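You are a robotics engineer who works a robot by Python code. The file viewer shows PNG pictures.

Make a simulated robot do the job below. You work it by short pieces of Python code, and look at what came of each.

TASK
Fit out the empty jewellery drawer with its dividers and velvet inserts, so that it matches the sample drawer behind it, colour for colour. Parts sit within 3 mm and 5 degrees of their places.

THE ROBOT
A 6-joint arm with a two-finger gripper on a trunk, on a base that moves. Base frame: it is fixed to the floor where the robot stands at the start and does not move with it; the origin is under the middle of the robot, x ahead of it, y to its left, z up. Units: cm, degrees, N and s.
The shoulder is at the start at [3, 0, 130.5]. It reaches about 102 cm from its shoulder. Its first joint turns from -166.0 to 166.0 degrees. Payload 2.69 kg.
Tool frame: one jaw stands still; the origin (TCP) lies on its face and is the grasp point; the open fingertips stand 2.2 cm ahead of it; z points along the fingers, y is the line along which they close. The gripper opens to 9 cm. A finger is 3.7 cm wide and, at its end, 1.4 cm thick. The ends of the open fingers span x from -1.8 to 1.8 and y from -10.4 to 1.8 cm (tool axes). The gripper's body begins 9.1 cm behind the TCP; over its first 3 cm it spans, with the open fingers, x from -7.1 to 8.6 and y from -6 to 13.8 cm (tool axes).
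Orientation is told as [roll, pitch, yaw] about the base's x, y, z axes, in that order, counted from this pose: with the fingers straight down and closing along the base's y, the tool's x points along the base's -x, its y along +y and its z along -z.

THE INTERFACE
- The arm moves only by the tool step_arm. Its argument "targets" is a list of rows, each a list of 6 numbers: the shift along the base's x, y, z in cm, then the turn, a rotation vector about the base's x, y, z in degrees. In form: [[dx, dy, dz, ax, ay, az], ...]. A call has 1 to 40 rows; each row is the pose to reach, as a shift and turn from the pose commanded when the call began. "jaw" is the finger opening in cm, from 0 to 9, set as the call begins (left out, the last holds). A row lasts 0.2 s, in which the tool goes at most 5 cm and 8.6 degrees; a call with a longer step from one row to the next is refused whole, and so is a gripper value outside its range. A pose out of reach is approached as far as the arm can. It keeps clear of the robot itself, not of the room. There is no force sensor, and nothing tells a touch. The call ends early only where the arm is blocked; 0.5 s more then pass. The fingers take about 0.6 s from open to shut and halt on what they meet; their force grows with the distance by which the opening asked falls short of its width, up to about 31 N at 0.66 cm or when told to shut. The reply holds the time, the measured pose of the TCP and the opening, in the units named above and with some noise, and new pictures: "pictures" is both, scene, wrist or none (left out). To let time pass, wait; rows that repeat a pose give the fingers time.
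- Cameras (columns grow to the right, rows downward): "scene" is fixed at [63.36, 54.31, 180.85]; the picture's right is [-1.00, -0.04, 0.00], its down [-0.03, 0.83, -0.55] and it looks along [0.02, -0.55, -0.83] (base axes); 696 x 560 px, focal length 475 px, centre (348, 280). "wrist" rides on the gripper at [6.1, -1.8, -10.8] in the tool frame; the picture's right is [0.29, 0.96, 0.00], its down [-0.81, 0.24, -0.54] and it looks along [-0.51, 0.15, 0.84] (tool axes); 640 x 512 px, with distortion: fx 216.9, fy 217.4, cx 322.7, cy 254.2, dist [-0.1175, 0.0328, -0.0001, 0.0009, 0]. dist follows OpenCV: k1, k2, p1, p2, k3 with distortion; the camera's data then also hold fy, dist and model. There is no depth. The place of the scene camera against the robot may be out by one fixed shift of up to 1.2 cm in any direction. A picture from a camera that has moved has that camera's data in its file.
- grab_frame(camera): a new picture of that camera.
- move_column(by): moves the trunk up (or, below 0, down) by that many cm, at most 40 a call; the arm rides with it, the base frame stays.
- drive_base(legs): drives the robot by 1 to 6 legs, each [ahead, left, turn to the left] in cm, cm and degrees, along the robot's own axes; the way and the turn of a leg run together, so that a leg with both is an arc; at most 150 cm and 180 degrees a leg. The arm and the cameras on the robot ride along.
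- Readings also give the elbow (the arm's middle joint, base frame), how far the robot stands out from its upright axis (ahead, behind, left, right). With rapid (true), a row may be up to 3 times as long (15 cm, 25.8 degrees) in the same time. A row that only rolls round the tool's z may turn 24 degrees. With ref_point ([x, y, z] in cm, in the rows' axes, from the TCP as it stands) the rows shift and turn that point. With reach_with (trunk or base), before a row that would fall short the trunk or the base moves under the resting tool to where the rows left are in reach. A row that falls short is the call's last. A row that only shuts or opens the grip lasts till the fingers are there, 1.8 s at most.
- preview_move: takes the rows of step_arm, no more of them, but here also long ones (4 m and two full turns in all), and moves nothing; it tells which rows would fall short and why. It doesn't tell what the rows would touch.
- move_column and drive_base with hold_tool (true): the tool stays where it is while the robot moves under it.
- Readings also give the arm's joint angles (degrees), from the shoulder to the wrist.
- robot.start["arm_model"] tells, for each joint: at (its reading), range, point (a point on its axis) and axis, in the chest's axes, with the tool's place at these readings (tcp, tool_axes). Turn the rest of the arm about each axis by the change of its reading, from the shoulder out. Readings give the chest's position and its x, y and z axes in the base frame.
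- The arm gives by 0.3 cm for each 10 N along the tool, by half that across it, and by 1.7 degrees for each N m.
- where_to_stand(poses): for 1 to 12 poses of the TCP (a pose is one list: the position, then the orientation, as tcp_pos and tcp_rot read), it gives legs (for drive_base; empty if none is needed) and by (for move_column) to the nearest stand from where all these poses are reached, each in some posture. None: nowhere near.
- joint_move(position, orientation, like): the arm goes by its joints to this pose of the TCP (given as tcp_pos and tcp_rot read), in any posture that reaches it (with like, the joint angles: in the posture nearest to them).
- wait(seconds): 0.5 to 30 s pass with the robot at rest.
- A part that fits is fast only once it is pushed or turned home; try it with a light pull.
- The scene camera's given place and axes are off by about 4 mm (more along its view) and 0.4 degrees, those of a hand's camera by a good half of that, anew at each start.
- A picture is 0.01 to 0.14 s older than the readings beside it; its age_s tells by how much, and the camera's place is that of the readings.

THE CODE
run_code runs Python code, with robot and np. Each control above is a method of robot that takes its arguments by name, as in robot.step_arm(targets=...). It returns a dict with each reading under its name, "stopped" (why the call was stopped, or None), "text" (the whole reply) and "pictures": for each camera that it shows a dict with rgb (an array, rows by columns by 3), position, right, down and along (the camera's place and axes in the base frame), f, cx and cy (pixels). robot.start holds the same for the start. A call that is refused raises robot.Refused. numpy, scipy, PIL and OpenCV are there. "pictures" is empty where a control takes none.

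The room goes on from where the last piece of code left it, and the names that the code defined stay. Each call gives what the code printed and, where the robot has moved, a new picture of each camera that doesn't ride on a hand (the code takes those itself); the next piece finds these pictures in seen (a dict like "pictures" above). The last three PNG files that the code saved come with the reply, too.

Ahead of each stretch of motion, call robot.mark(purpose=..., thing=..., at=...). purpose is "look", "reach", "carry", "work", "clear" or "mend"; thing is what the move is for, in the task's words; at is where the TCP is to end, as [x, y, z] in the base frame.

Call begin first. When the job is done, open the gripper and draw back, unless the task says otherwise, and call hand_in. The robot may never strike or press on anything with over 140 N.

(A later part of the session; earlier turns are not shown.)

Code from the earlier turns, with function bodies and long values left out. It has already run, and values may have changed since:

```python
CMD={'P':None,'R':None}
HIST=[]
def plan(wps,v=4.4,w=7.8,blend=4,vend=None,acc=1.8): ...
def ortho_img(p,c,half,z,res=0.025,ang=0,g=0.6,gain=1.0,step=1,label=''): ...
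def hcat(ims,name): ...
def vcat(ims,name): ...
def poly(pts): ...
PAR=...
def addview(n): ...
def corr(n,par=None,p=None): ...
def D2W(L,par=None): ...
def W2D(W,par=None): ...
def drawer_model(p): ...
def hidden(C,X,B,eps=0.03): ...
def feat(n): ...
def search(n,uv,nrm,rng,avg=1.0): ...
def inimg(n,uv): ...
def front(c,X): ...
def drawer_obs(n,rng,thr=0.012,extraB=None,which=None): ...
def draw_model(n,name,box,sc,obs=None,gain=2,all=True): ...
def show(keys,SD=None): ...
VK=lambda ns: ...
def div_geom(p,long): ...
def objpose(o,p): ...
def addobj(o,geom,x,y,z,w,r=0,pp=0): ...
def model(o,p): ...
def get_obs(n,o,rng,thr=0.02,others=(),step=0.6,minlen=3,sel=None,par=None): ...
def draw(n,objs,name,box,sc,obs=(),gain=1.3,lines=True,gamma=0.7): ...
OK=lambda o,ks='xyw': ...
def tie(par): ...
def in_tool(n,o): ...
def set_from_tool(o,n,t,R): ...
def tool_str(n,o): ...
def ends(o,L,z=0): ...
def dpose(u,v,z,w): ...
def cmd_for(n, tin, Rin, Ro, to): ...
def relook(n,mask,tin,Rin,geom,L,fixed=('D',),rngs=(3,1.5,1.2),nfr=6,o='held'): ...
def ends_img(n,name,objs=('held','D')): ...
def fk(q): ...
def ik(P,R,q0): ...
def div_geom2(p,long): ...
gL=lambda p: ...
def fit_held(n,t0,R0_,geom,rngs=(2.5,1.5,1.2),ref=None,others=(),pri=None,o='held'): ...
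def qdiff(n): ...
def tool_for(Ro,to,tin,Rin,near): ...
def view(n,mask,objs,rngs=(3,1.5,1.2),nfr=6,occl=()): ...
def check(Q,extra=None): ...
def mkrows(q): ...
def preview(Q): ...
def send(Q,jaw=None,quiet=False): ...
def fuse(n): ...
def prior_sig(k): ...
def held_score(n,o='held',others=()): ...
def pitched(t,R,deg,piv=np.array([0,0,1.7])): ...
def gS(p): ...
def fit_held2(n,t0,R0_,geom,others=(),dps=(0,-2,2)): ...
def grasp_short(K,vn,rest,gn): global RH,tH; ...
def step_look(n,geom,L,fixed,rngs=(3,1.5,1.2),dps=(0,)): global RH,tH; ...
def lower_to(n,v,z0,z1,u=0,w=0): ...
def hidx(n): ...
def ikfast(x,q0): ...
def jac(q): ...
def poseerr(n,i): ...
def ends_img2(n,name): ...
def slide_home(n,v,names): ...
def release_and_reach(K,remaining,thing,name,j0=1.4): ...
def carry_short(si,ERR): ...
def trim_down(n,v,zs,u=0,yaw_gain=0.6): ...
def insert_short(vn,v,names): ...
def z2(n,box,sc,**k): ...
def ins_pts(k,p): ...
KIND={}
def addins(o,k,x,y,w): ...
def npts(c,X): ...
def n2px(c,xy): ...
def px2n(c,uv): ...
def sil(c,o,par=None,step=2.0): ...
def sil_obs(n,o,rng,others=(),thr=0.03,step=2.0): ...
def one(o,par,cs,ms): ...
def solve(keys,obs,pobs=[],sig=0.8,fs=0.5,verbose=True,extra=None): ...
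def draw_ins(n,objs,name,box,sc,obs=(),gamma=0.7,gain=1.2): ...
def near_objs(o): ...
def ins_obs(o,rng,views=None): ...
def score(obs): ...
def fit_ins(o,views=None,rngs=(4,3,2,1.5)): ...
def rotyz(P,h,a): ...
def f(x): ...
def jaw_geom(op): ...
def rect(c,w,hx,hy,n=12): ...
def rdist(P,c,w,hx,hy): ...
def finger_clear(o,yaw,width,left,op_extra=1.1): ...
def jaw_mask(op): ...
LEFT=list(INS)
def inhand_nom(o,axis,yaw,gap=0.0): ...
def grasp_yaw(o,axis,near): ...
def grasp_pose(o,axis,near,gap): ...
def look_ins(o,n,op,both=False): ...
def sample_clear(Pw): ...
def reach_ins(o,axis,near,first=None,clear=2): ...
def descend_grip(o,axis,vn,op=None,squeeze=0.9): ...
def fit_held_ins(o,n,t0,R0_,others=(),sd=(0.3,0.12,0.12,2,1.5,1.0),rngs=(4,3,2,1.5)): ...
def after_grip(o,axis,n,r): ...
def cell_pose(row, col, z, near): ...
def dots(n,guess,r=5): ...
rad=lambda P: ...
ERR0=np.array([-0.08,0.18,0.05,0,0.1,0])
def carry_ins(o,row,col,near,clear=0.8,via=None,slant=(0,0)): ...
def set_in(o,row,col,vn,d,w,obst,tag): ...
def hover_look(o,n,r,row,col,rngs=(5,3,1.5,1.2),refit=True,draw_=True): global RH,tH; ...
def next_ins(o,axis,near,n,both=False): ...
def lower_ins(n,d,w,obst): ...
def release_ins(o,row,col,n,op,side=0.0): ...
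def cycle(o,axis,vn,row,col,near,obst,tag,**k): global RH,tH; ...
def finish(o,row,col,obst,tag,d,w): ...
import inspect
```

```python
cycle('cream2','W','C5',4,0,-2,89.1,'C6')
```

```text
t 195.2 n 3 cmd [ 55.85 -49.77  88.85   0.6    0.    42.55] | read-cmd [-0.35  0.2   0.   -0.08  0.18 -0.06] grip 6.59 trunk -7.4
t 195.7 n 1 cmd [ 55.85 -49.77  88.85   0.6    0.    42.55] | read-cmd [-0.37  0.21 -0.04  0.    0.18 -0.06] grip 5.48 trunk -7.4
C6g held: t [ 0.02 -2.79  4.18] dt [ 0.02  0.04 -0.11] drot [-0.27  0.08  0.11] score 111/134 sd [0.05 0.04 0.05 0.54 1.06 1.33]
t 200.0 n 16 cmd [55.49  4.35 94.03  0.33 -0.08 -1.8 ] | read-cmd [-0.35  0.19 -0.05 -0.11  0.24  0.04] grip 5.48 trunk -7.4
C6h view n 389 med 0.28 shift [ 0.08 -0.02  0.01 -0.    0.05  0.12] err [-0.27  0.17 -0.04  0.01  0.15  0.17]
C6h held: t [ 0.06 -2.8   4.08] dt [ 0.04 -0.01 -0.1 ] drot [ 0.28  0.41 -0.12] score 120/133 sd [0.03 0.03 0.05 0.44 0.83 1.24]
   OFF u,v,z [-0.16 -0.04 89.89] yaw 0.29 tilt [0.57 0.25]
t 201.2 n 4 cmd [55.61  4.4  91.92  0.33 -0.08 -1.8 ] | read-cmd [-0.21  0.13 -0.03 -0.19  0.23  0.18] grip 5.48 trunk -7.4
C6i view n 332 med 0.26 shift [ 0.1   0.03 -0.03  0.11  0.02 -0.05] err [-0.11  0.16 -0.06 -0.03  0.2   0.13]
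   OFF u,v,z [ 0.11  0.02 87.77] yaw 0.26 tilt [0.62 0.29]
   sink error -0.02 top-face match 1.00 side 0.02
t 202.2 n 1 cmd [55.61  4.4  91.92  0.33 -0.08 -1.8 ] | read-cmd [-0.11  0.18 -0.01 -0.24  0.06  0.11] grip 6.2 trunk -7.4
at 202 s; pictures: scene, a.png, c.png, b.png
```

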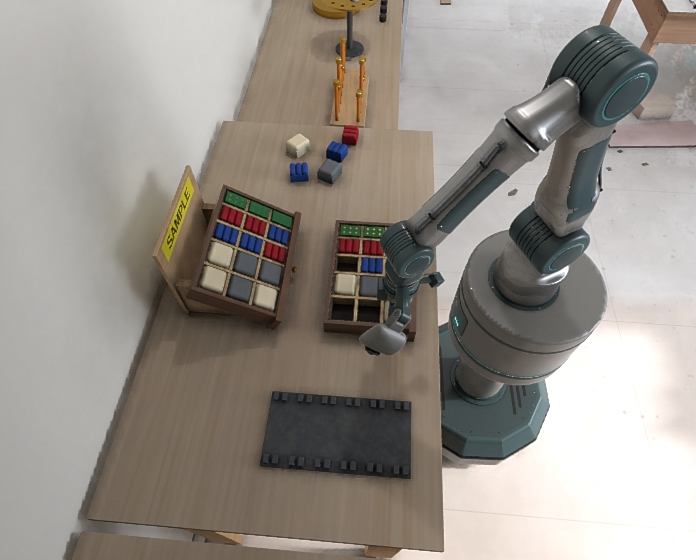

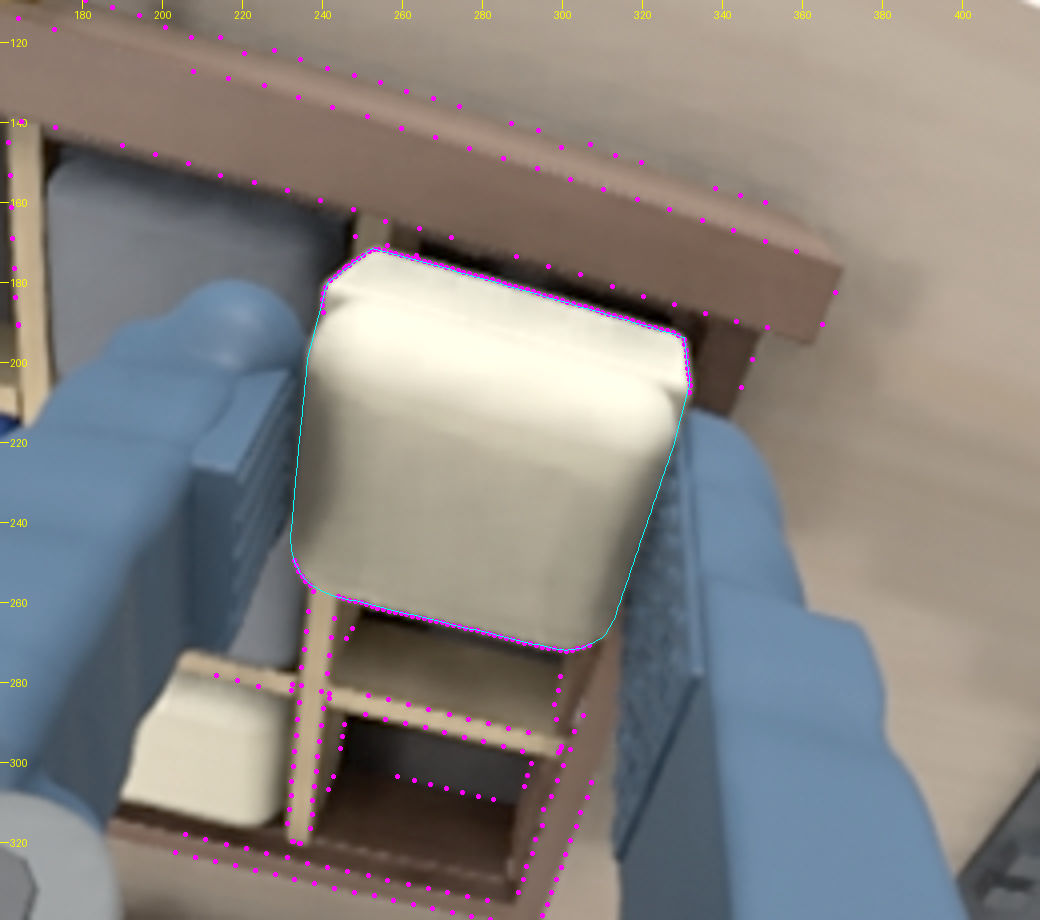

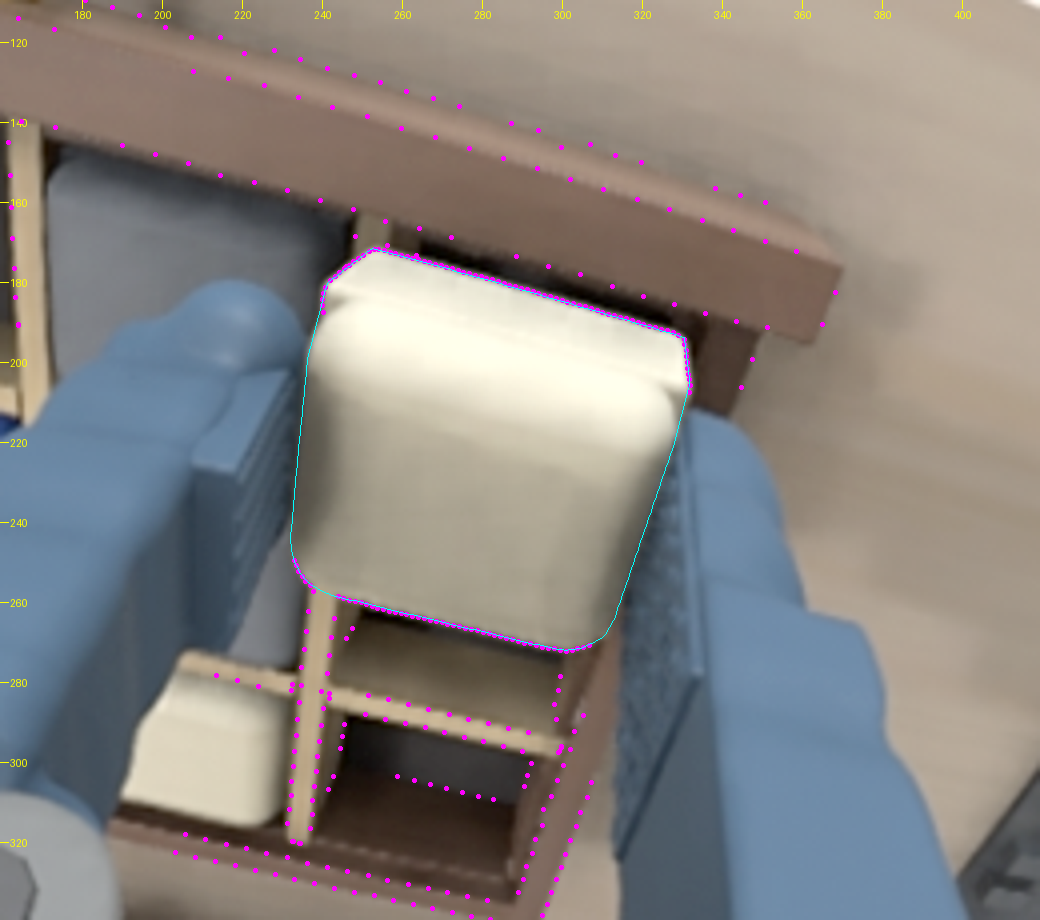

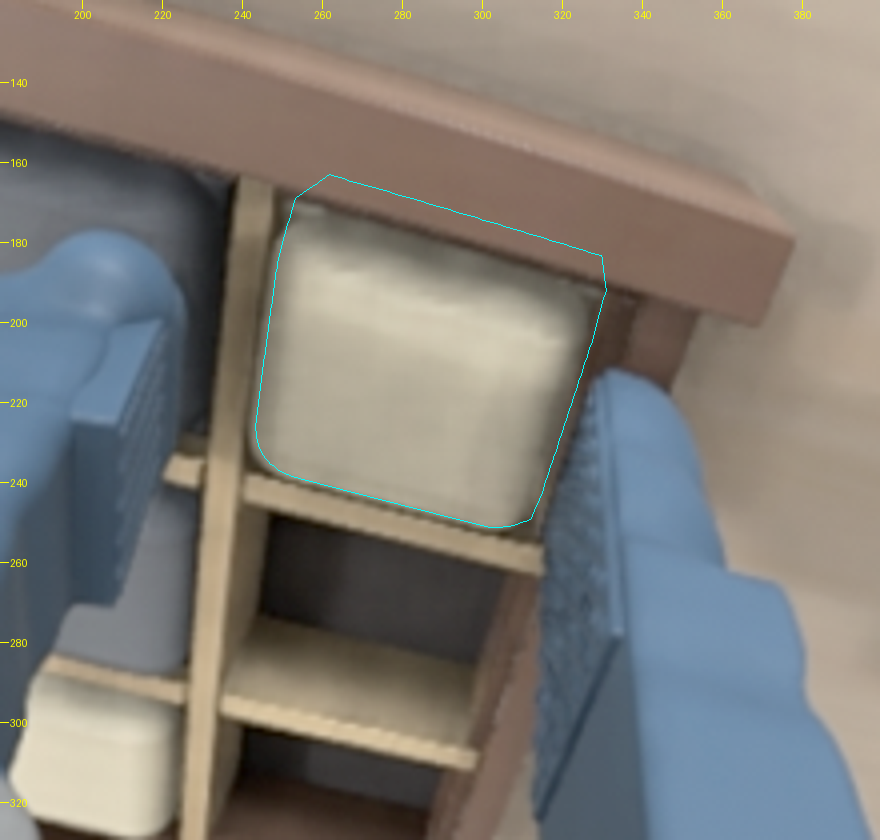

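```python
print(LEFT)
for y in (82,-98):
    print(y,grasp_yaw('red1','W',y),[(round(float(a),1),b) for a,b in finger_clear('red1',grasp_yaw('red1','W',y),PAR[KIND['red1']+'W'],LEFT)])
```

```text
['cream1', 'red1', 'blue1', 'blue2', 'grey1']
82 81.78061997965504 [(4.9, 'blue1'), (2.8, 'blue1')]
-98 -98.21938002034496 [(3.1, 'blue1'), (4.8, 'blue1')]
at 202 s; pictures: none, as the robot has not moved
```

```python
for y in (82,-98):
    g,_,_=grasp_pose('red1','W',y,0.35); pre=g-ERR0; pre[2]=92.9
    q=np.r_[CMD['P'],CMD['rpy']]; b=q.copy(); b[2]=94.6; c=pre.copy(); c[2]=94.8
    Q=plan([b,c,pre],blend=[2.4,2]); print(y,len(Q),np.round(pre,1),check(Q),preview(Q))
print(HIST[-1] if isinstance(HIST,list) else None)
```

```text
82 18 [ 65.6 -59.3  92.9   0.6  -0.1  81.8] 13.206392006258765 every row is in reach
-98 18 [ 70.5 -60.   92.9   0.6  -0.1 -98.2] 12.274351103853627 every row is in reach
{'cmd': array([55.61,  4.4 , 91.92,  0.33, -0.08, -1.8 ]), 'tcp': array([55.36,  4.52, 91.93,  0.  ,  0.  , -1.5 ]), 'cam': array([55.63,  4.64, 91.89,  0.19, -0.04, -1.69]), 'grip': 6.2, 'j': [-26.7, 5.6, 0.0, 132.0, 0.1, 42.4, 28.3], 't': 202.2, 'e': array([-0.11,  0.18, -0.01, -0.24,  0.06,  0.11])}
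at 202 s; pictures: scene
```

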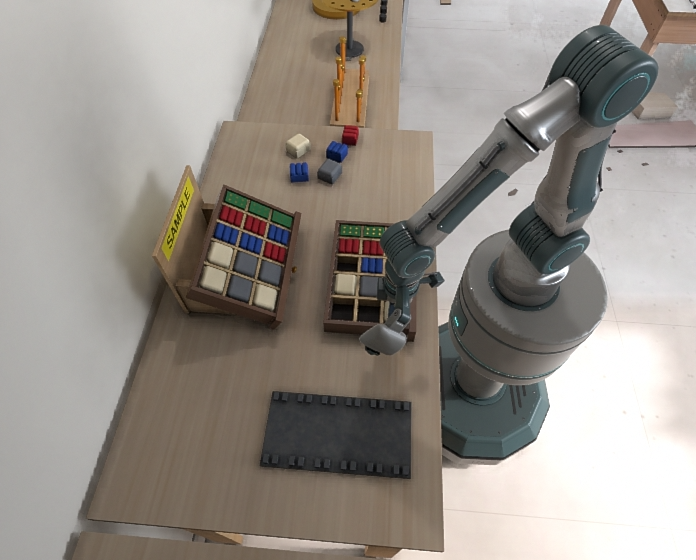

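```python
next_ins('red1','W',-98,'R7'); print(HIST[-1]['j'])
```

```text
t 206.9 n 18 cmd [ 70.55 -60.04  92.9    0.6   -0.1  -98.22] | read-cmd [-0.04  0.14 -0.12 -0.2   0.24  0.11] grip 5.39 trunk -7.4
red1 was [ 67.97 -59.5   81.78] [(135, [68.02, -59.4, 83.06]), (134, [68.02, -59.39, 83.04]), (119, [68.01, -59.4, 82.57])] of 159
   finger room [(2.9, 'blue1'), (4.7, 'blue1')]
[45.5, 43.7, 0.0, 68.3, 0.4, 67.6, 52.4]
at 207 s; pictures: scene, a.png
```

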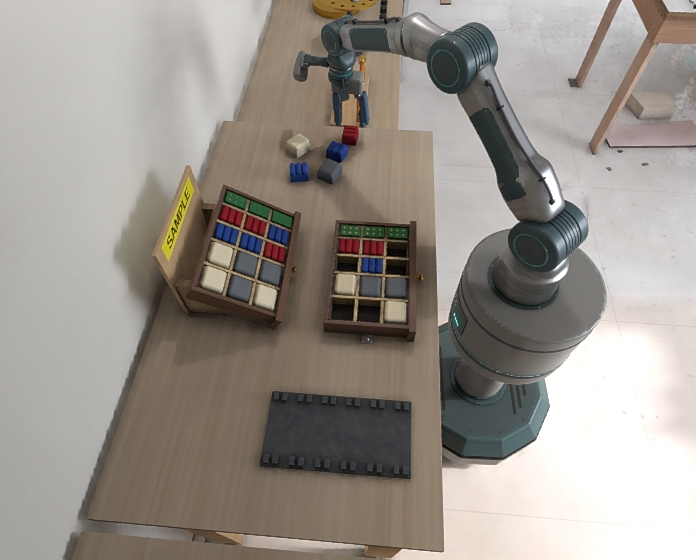

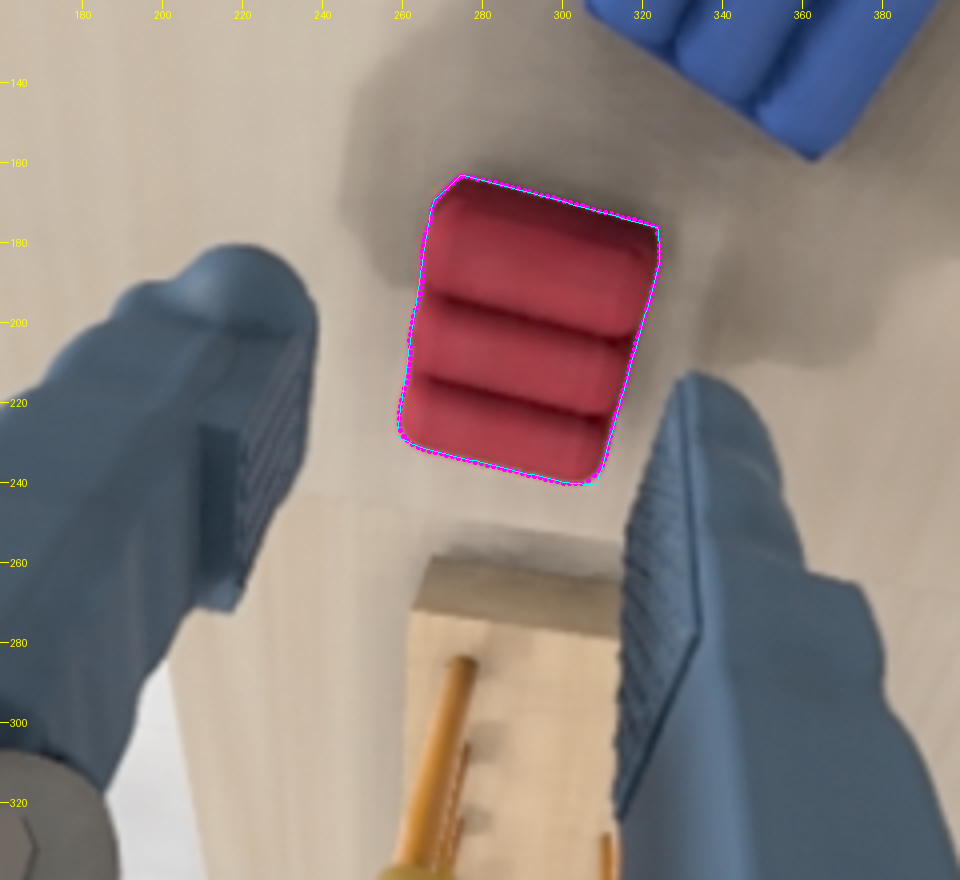

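```python
cycle('red1','W','R7',2,0,-2,89.1,'R8')
```

```text
t 208.0 n 3 cmd [ 70.3  -59.77  88.88   0.6    0.   -97.05] | read-cmd [-0.19  0.19 -0.   -0.23  0.14 -0.1 ] grip 5.39 trunk -7.4
t 208.5 n 1 cmd [ 70.3  -59.77  88.88   0.6    0.   -97.05] | read-cmd [-0.17  0.15 -0.01 -0.23  0.2  -0.05] grip 4.29 trunk -7.4
R8g held: t [ 0.01 -2.19  4.23] dt [ 0.01  0.02 -0.1 ] drot [ 0.15  0.21 -0.05] score 99/108 sd [0.04 0.04 0.06 0.49 0.79 1.27]
t 212.8 n 16 cmd [55.04 -8.63 94.08  0.75 -0.2  -1.96] | read-cmd [-0.01  0.16 -0.22  0.02  0.02  0.11] grip 4.29 trunk -7.4
R8h view n 459 med 0.27 shift [ 0.03  0.02 -0.    0.05  0.11  0.13] err [ 0.02  0.18 -0.23  0.13  0.05  0.24]
R8h held: t [ 0.13 -2.22  4.46] dt [ 0.13 -0.03  0.23] drot [ 0.14  0.56 -0.05] score 78/110 sd [0.02 0.04 0.05 0.63 0.95 1.02]
   OFF u,v,z [ 0.05 -0.03 89.36] yaw 0.30 tilt [ 0.62 -0.01]
t 213.8 n 3 cmd [55.01 -8.58 92.15  0.75 -0.2  -1.96] | read-cmd [-0.17  0.12 -0.08  0.04  0.04  0.14] grip 4.29 trunk -7.4
R8i view n 459 med 0.21 shift [ 0.09 -0.01  0.02  0.02  0.11  0.12] err [-0.08  0.12 -0.06  0.16  0.09  0.26]
   OFF u,v,z [-0.08 -0.04 87.59] yaw 0.32 tilt [ 0.65 -0.04]
   sink error 0.16 top-face match 1.00 side -0.04
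t 214.4 n 1 cmd [55.01 -8.58 92.15  0.75 -0.2  -1.96] | read-cmd [-0.19  0.13 -0.07  0.04  0.11  0.14] grip 5.02 trunk -7.4
at 214 s; pictures: scene, a.png, c.png, b.png
```

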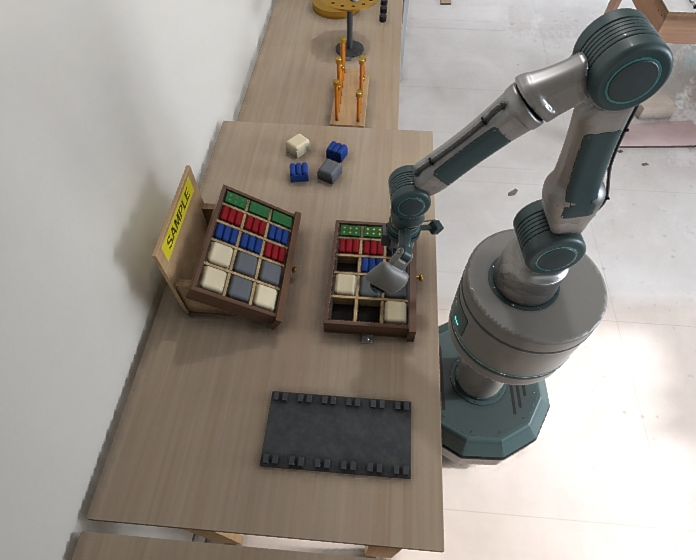

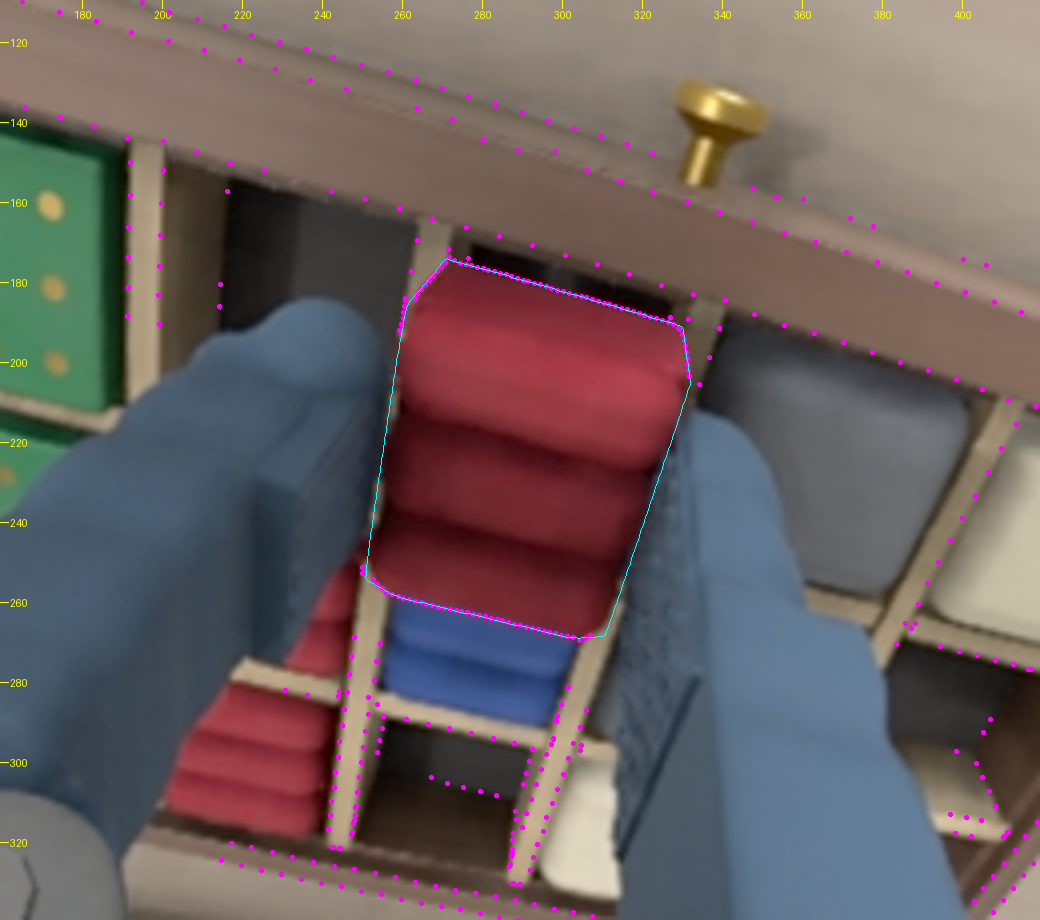

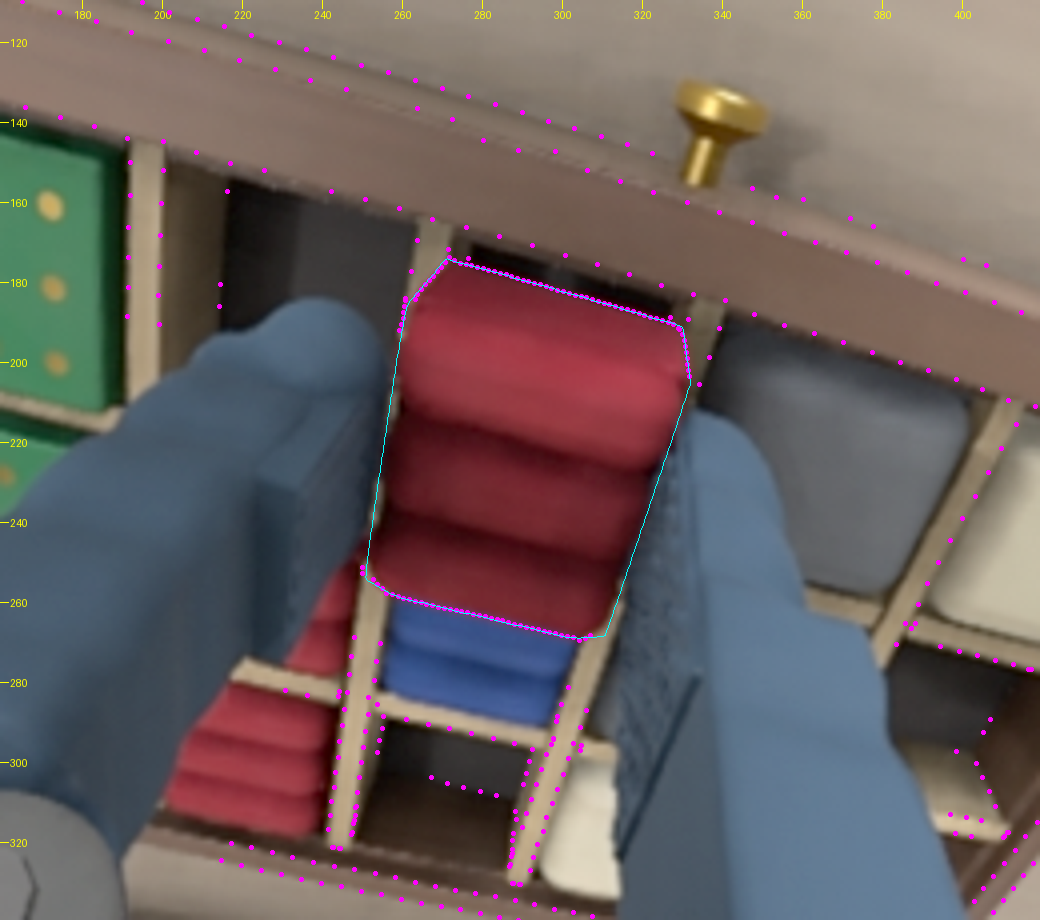

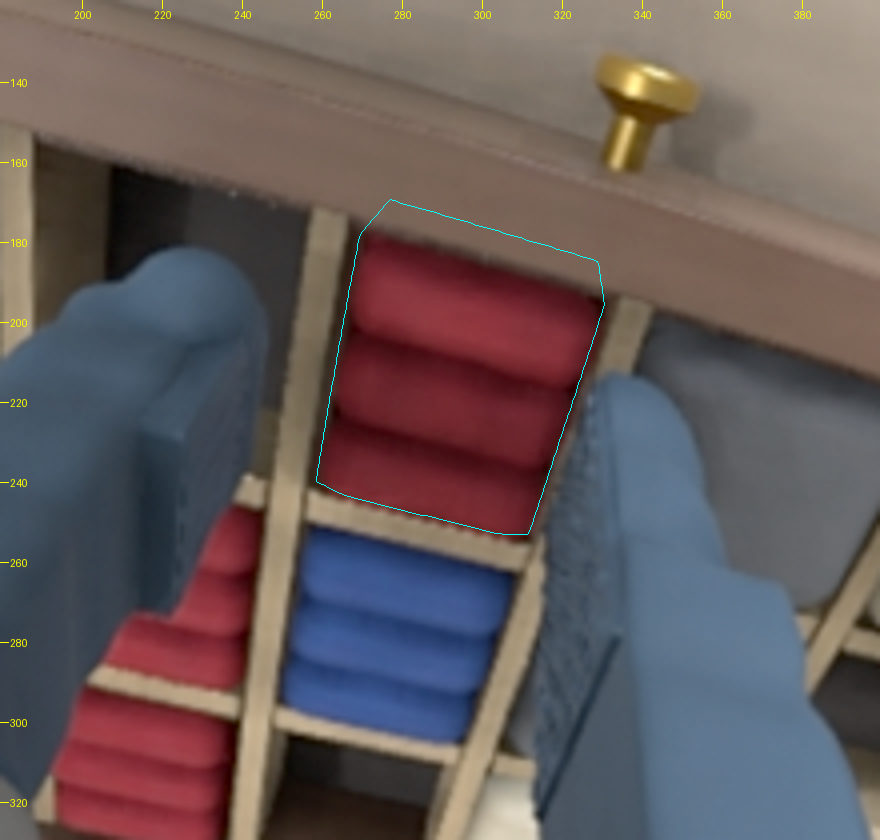

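```python
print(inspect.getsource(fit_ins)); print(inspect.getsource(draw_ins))
draw_ins('R7',LEFT,'a.png',(200,0,640,400),2.5); draw_ins('C5',LEFT,'b.png',(60,150,400,480),3)
print({o:np.round([PAR[k] for k in OK(o,'xyw')],2).tolist() for o in LEFT})
print([(round(float(a),1),b) for a,b in finger_clear('blue1',grasp_yaw('blue1','W',-23),PAR[KIND['blue1']+'W'],LEFT)])
```

```text
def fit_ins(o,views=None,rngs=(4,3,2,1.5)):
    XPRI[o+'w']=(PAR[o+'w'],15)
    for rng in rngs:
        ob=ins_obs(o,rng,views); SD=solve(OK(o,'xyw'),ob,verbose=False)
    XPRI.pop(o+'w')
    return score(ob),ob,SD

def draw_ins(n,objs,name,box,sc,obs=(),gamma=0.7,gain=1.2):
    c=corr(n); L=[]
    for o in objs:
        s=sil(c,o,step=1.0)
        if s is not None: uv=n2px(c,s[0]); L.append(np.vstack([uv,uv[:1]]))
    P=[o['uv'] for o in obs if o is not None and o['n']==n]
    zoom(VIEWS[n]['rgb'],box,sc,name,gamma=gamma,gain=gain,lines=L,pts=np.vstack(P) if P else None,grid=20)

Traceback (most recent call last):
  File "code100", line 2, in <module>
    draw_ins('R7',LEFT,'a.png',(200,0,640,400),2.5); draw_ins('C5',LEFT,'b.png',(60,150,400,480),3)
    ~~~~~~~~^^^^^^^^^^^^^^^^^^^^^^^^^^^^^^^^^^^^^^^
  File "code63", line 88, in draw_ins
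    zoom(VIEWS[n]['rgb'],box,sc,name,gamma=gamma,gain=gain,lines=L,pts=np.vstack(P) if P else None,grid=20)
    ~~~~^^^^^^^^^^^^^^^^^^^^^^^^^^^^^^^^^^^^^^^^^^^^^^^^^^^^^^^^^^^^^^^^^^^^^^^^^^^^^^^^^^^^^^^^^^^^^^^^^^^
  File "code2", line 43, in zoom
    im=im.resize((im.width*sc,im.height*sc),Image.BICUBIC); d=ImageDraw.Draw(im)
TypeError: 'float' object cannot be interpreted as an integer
at 214 s; pictures: none, as the robot has not moved
```

```python
draw_ins('R7',LEFT,'a.png',(240,0,640,330),3); draw_ins('C5',LEFT,'b.png',(60,150,400,480),3)
print({o:np.round([PAR[k] for k in OK(o,'xyw')],2).tolist() for o in LEFT})
print([(round(float(a),1),b) for a,b in finger_clear('blue1',grasp_yaw('blue1','W',-23),PAR[KIND['blue1']+'W'],LEFT)])
```

```text
{'cream1': [83.02, -54.37, 141.28], 'blue1': [71.58, -52.21, -23.18], 'blue2': [81.67, -43.36, 8.87], 'grey1': [73.16, -44.18, 153.7]}
[(0.7, 'grey1'), (6.9, 'cream1')]
at 214 s; pictures: a.png, b.png
```

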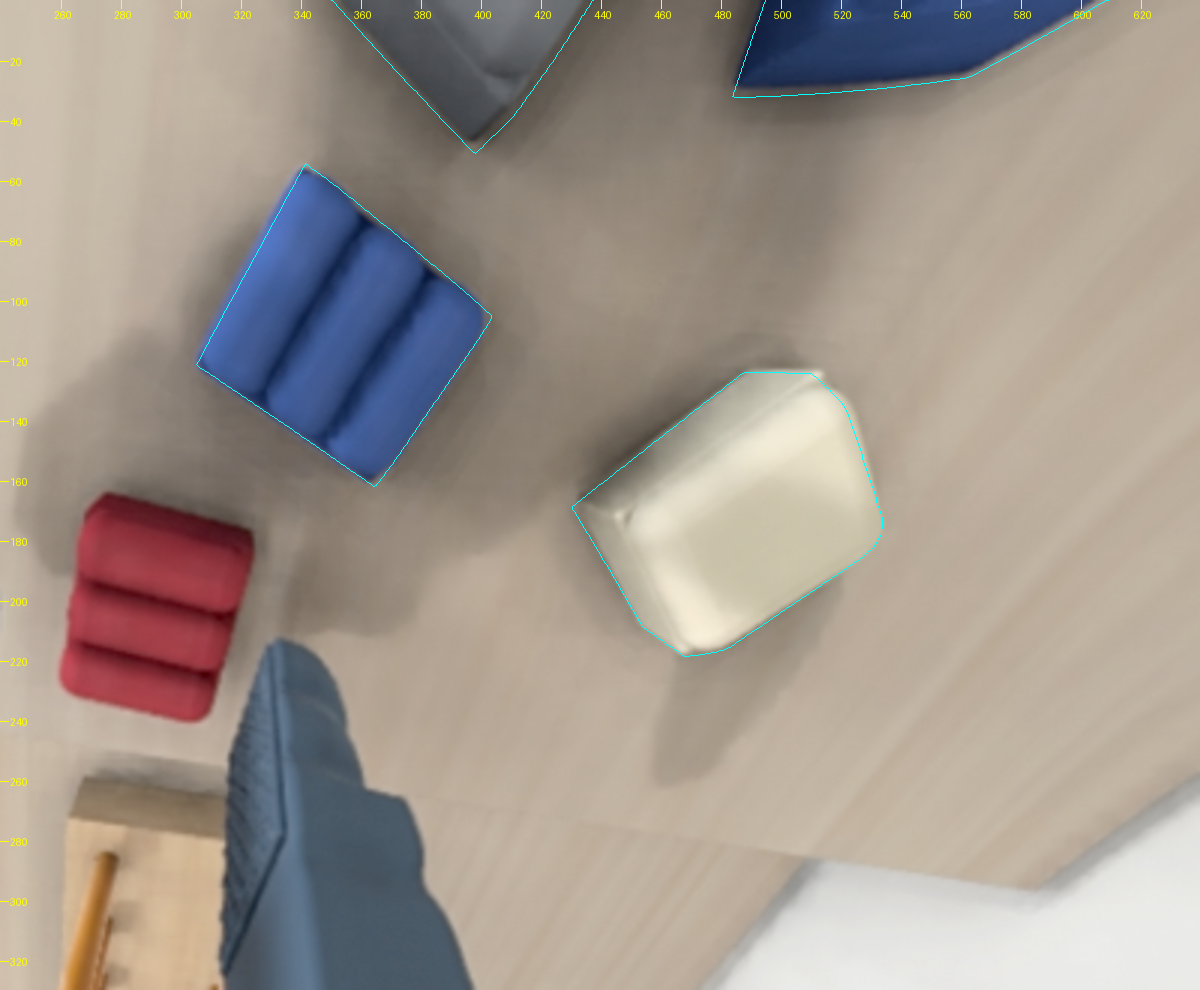

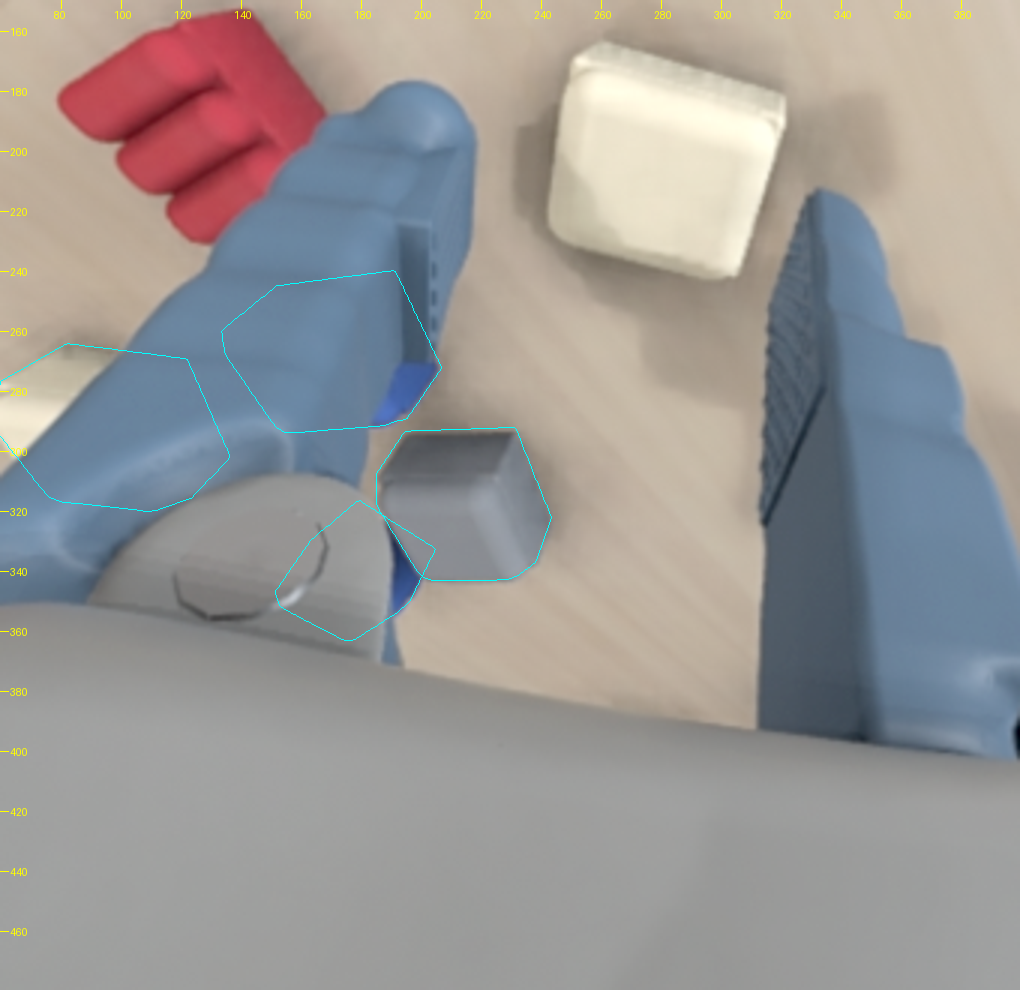

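```python
next_ins('blue1','W',-23,'B7')
p0={k:PAR[k] for k in OK('cream1','xyw')}
for dw in (0,-90):
    PAR.update(p0); PAR['cream1w']+=dw
    try:
        s,ob,SD=fit_ins('cream1',views=['R7','B7'],rngs=(7,5,3,2,1.5)); print(dw,s,sum(o['tot'] for o in ob if o is not None),np.round([PAR[k] for k in p0],2))
    except Exception as e: print(e)
PAR.update(p0)
draw_ins('B7',LEFT,'b.png',(60,100,520,400),2)
```

```text
t 218.2 n 13 cmd [ 72.65 -50.07  92.9    0.6   -0.1  -23.18] | read-cmd [-0.22  0.15  0.1  -0.28  0.12 -0.19] grip 5.38 trunk -7.4
blue1 was [ 71.58 -52.21 -23.18] [(131, [71.61, -52.18, -22.71]), (131, [71.61, -52.18, -22.8]), (125, [71.62, -52.19, -23.03])] of 156
   finger room [(0.7, 'grey1'), (6.9, 'cream1')]
0 155.82308728992413 215 [ 83.01 -54.29 139.01]
-90 55.329001472914314 215 [ 82.87 -54.28  42.82]
at 218 s; pictures: scene, a.png, b.png
```

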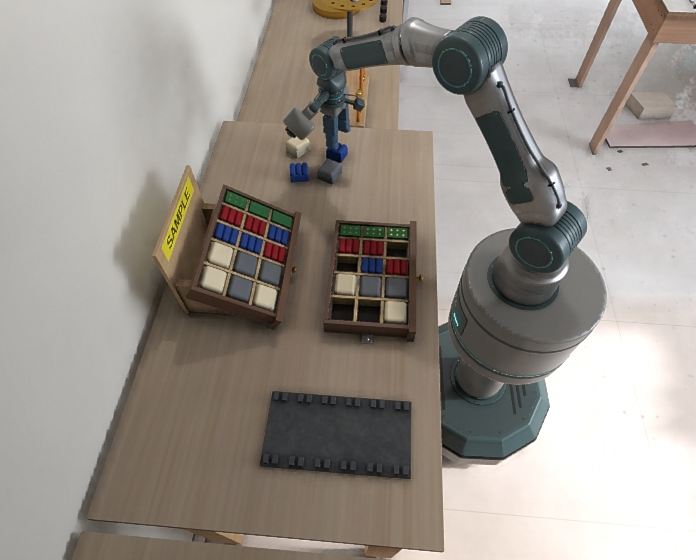

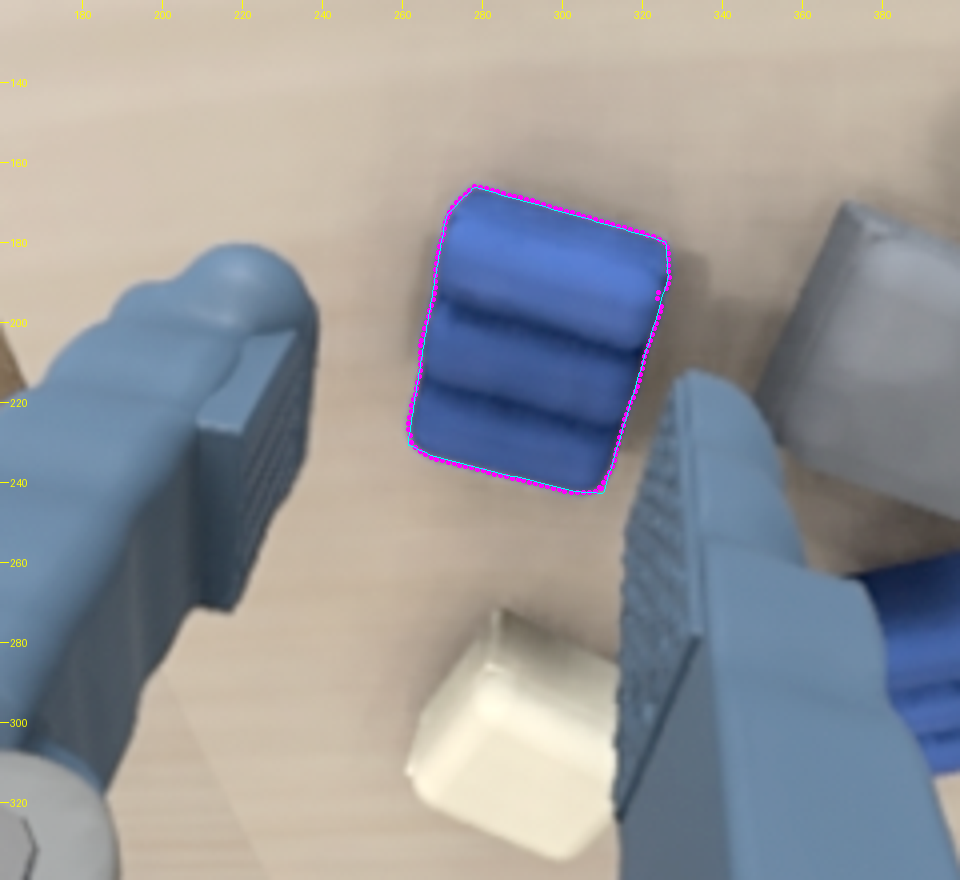

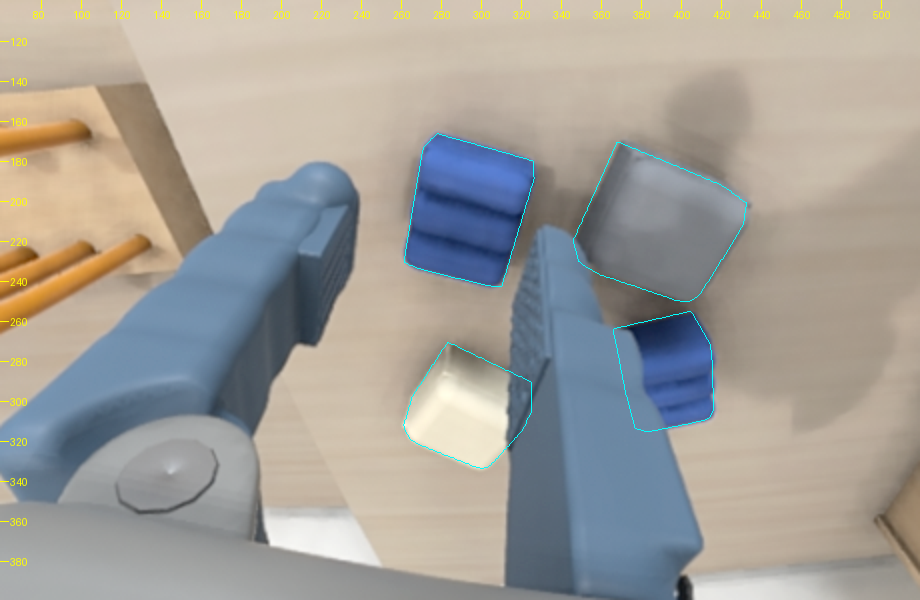

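```python
s,ob,SD=fit_ins('cream1',views=['R7','B7'],rngs=(5,3,2,1.5)); print(np.round([PAR[k] for k in OK('cream1','xyw')],2))
cycle('blue1','W','B7',1,0,-2,89.1,'B8')
```

```text
[ 83.02 -54.29 139.48]
t 219.3 n 3 cmd [ 72.68 -50.15  88.67   0.6    0.   -22.53] | read-cmd [-0.22  0.12  0.17 -0.25  0.09 -0.23] grip 5.38 trunk -7.4
t 220.0 n 1 cmd [ 72.68 -50.15  88.67   0.6    0.   -22.53] | read-cmd [-0.15  0.12  0.14 -0.22  0.16  0.24] grip 4.29 trunk -7.4
B8g held: t [ 0.12 -2.21  4.17] dt [ 0.12  0.01 -0.07] drot [0.   0.22 0.28] score 95/110 sd [0.04 0.03 0.07 0.51 0.89 1.27]
t 223.6 n 13 cmd [ 54.97 -13.88  94.02   0.6   -0.22  -1.64] | read-cmd [-0.2   0.19 -0.1  -0.06 -0.04 -0.01] grip 4.29 trunk -7.4
B8h view n 479 med 0.22 shift [ 0.07 -0.11 -0.02  0.06  0.01  0.09] err [-0.13  0.08 -0.12  0.15 -0.09  0.07]
B8h held: t [ 0.2  -2.21  4.33] dt [ 0.08 -0.    0.16] drot [ 0.38  0.31 -0.06] score 96/110 sd [0.02 0.04 0.04 0.58 1.03 1.08]
   OFF u,v,z [-0.04 -0.12 89.54] yaw 0.14 tilt [0.23 0.23]
t 224.8 n 4 cmd [ 55.   -13.77  92.03   0.6   -0.22  -1.64] | read-cmd [-0.13  0.17 -0.05 -0.14 -0.06  0.09] grip 4.29 trunk -7.4
B8i view n 479 med 0.19 shift [ 0.01 -0.04  0.03  0.16  0.05  0.04] err [-0.12  0.13 -0.03  0.08 -0.08  0.13]
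   OFF u,v,z [-0.    0.04 87.64] yaw 0.20 tilt [0.24 0.29]
   sink error 0.09 top-face match 1.00 side 0.04
t 225.6 n 1 cmd [ 55.   -13.77  92.03   0.6   -0.22  -1.64] | read-cmd [-0.14  0.15 -0.05 -0.14  0.02  0.08] grip 5.02 trunk -7.4
at 226 s; pictures: scene, a.png, c.png, b.png
```

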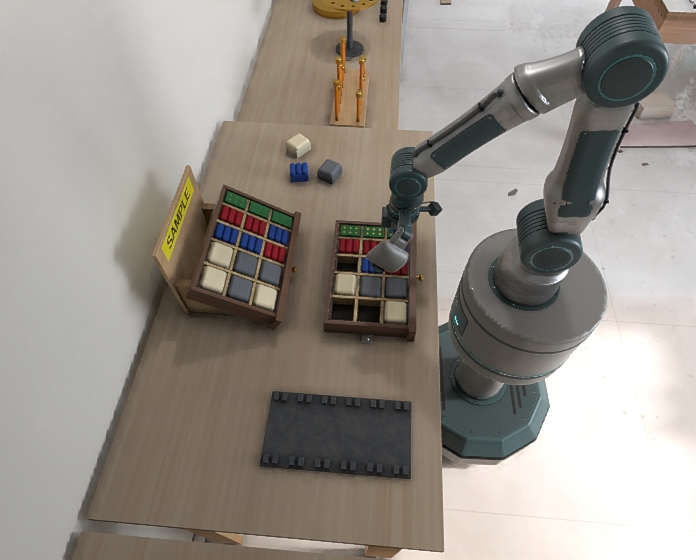

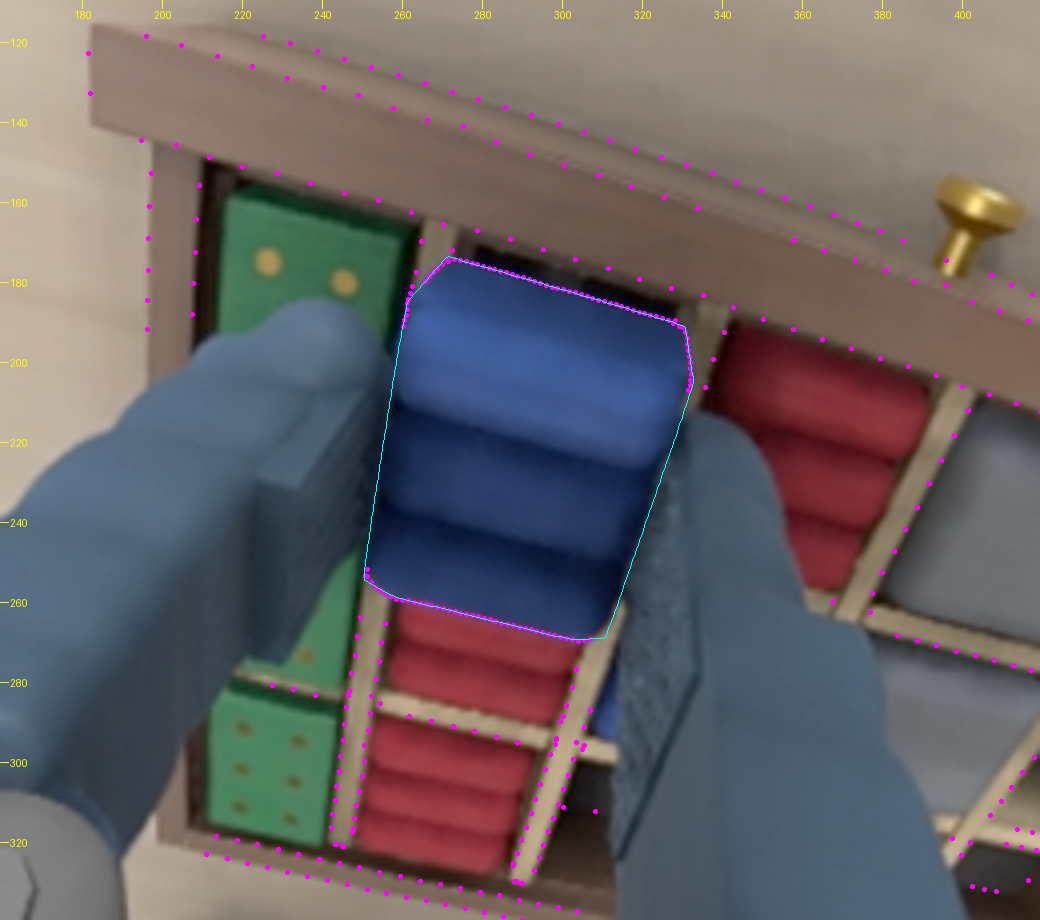

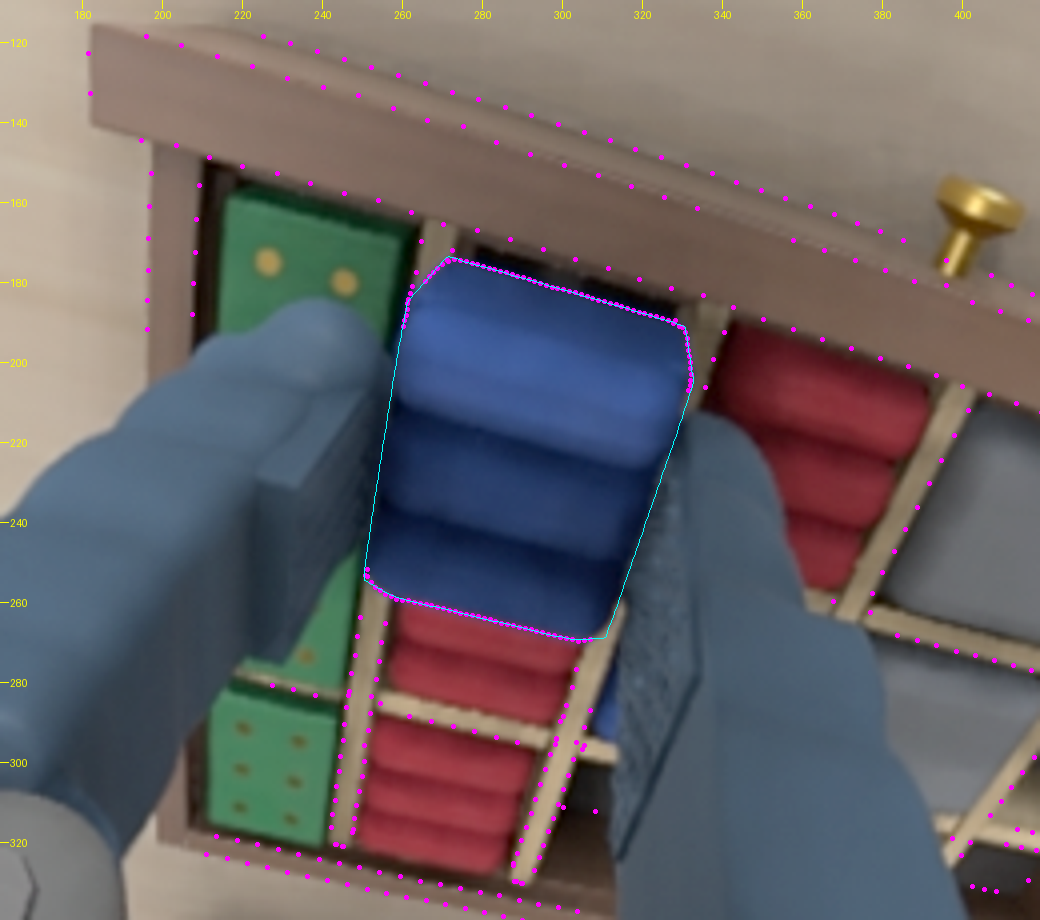

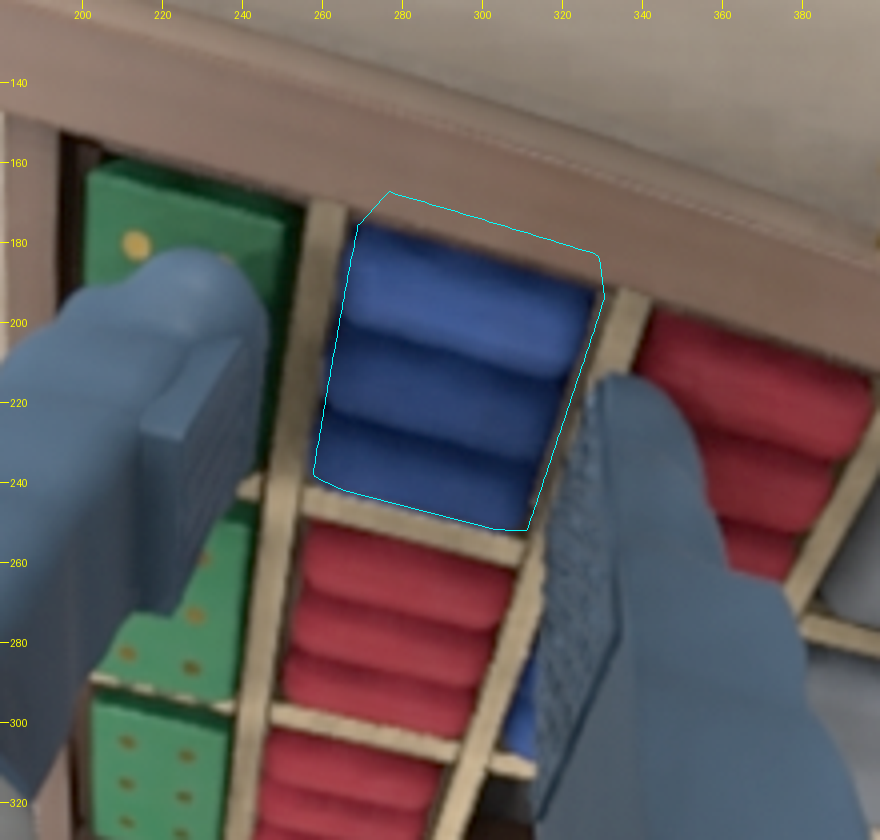

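```python
next_ins('grey1','W',-26,'Y7',both=True)
draw_ins('Y7',LEFT,'b.png',(60,100,520,400),2)
```

```text
t 228.9 n 11 cmd [ 74.63 -41.55  92.9    0.6   -0.1  -26.3 ] | read-cmd [-0.34  0.37 -0.18 -0.02 -0.01  0.27] grip 6.6 trunk -7.4
grey1 was [ 73.16 -44.18 153.7 ] [(118, [72.81, -43.91, 153.96]), (115, [72.81, -43.91, 154.12]), (110, [72.81, -43.92, 153.59]), (67, [72.92, -44.32, 243.2]), (66, [72.91, -44.32, 243.18]), (23, [72.81, -44.22, 236.4])] of 176
   finger room [(2.6, 'blue2'), (6.7, 'blue2')]
at 229 s; pictures: scene, a.png, b.png
```

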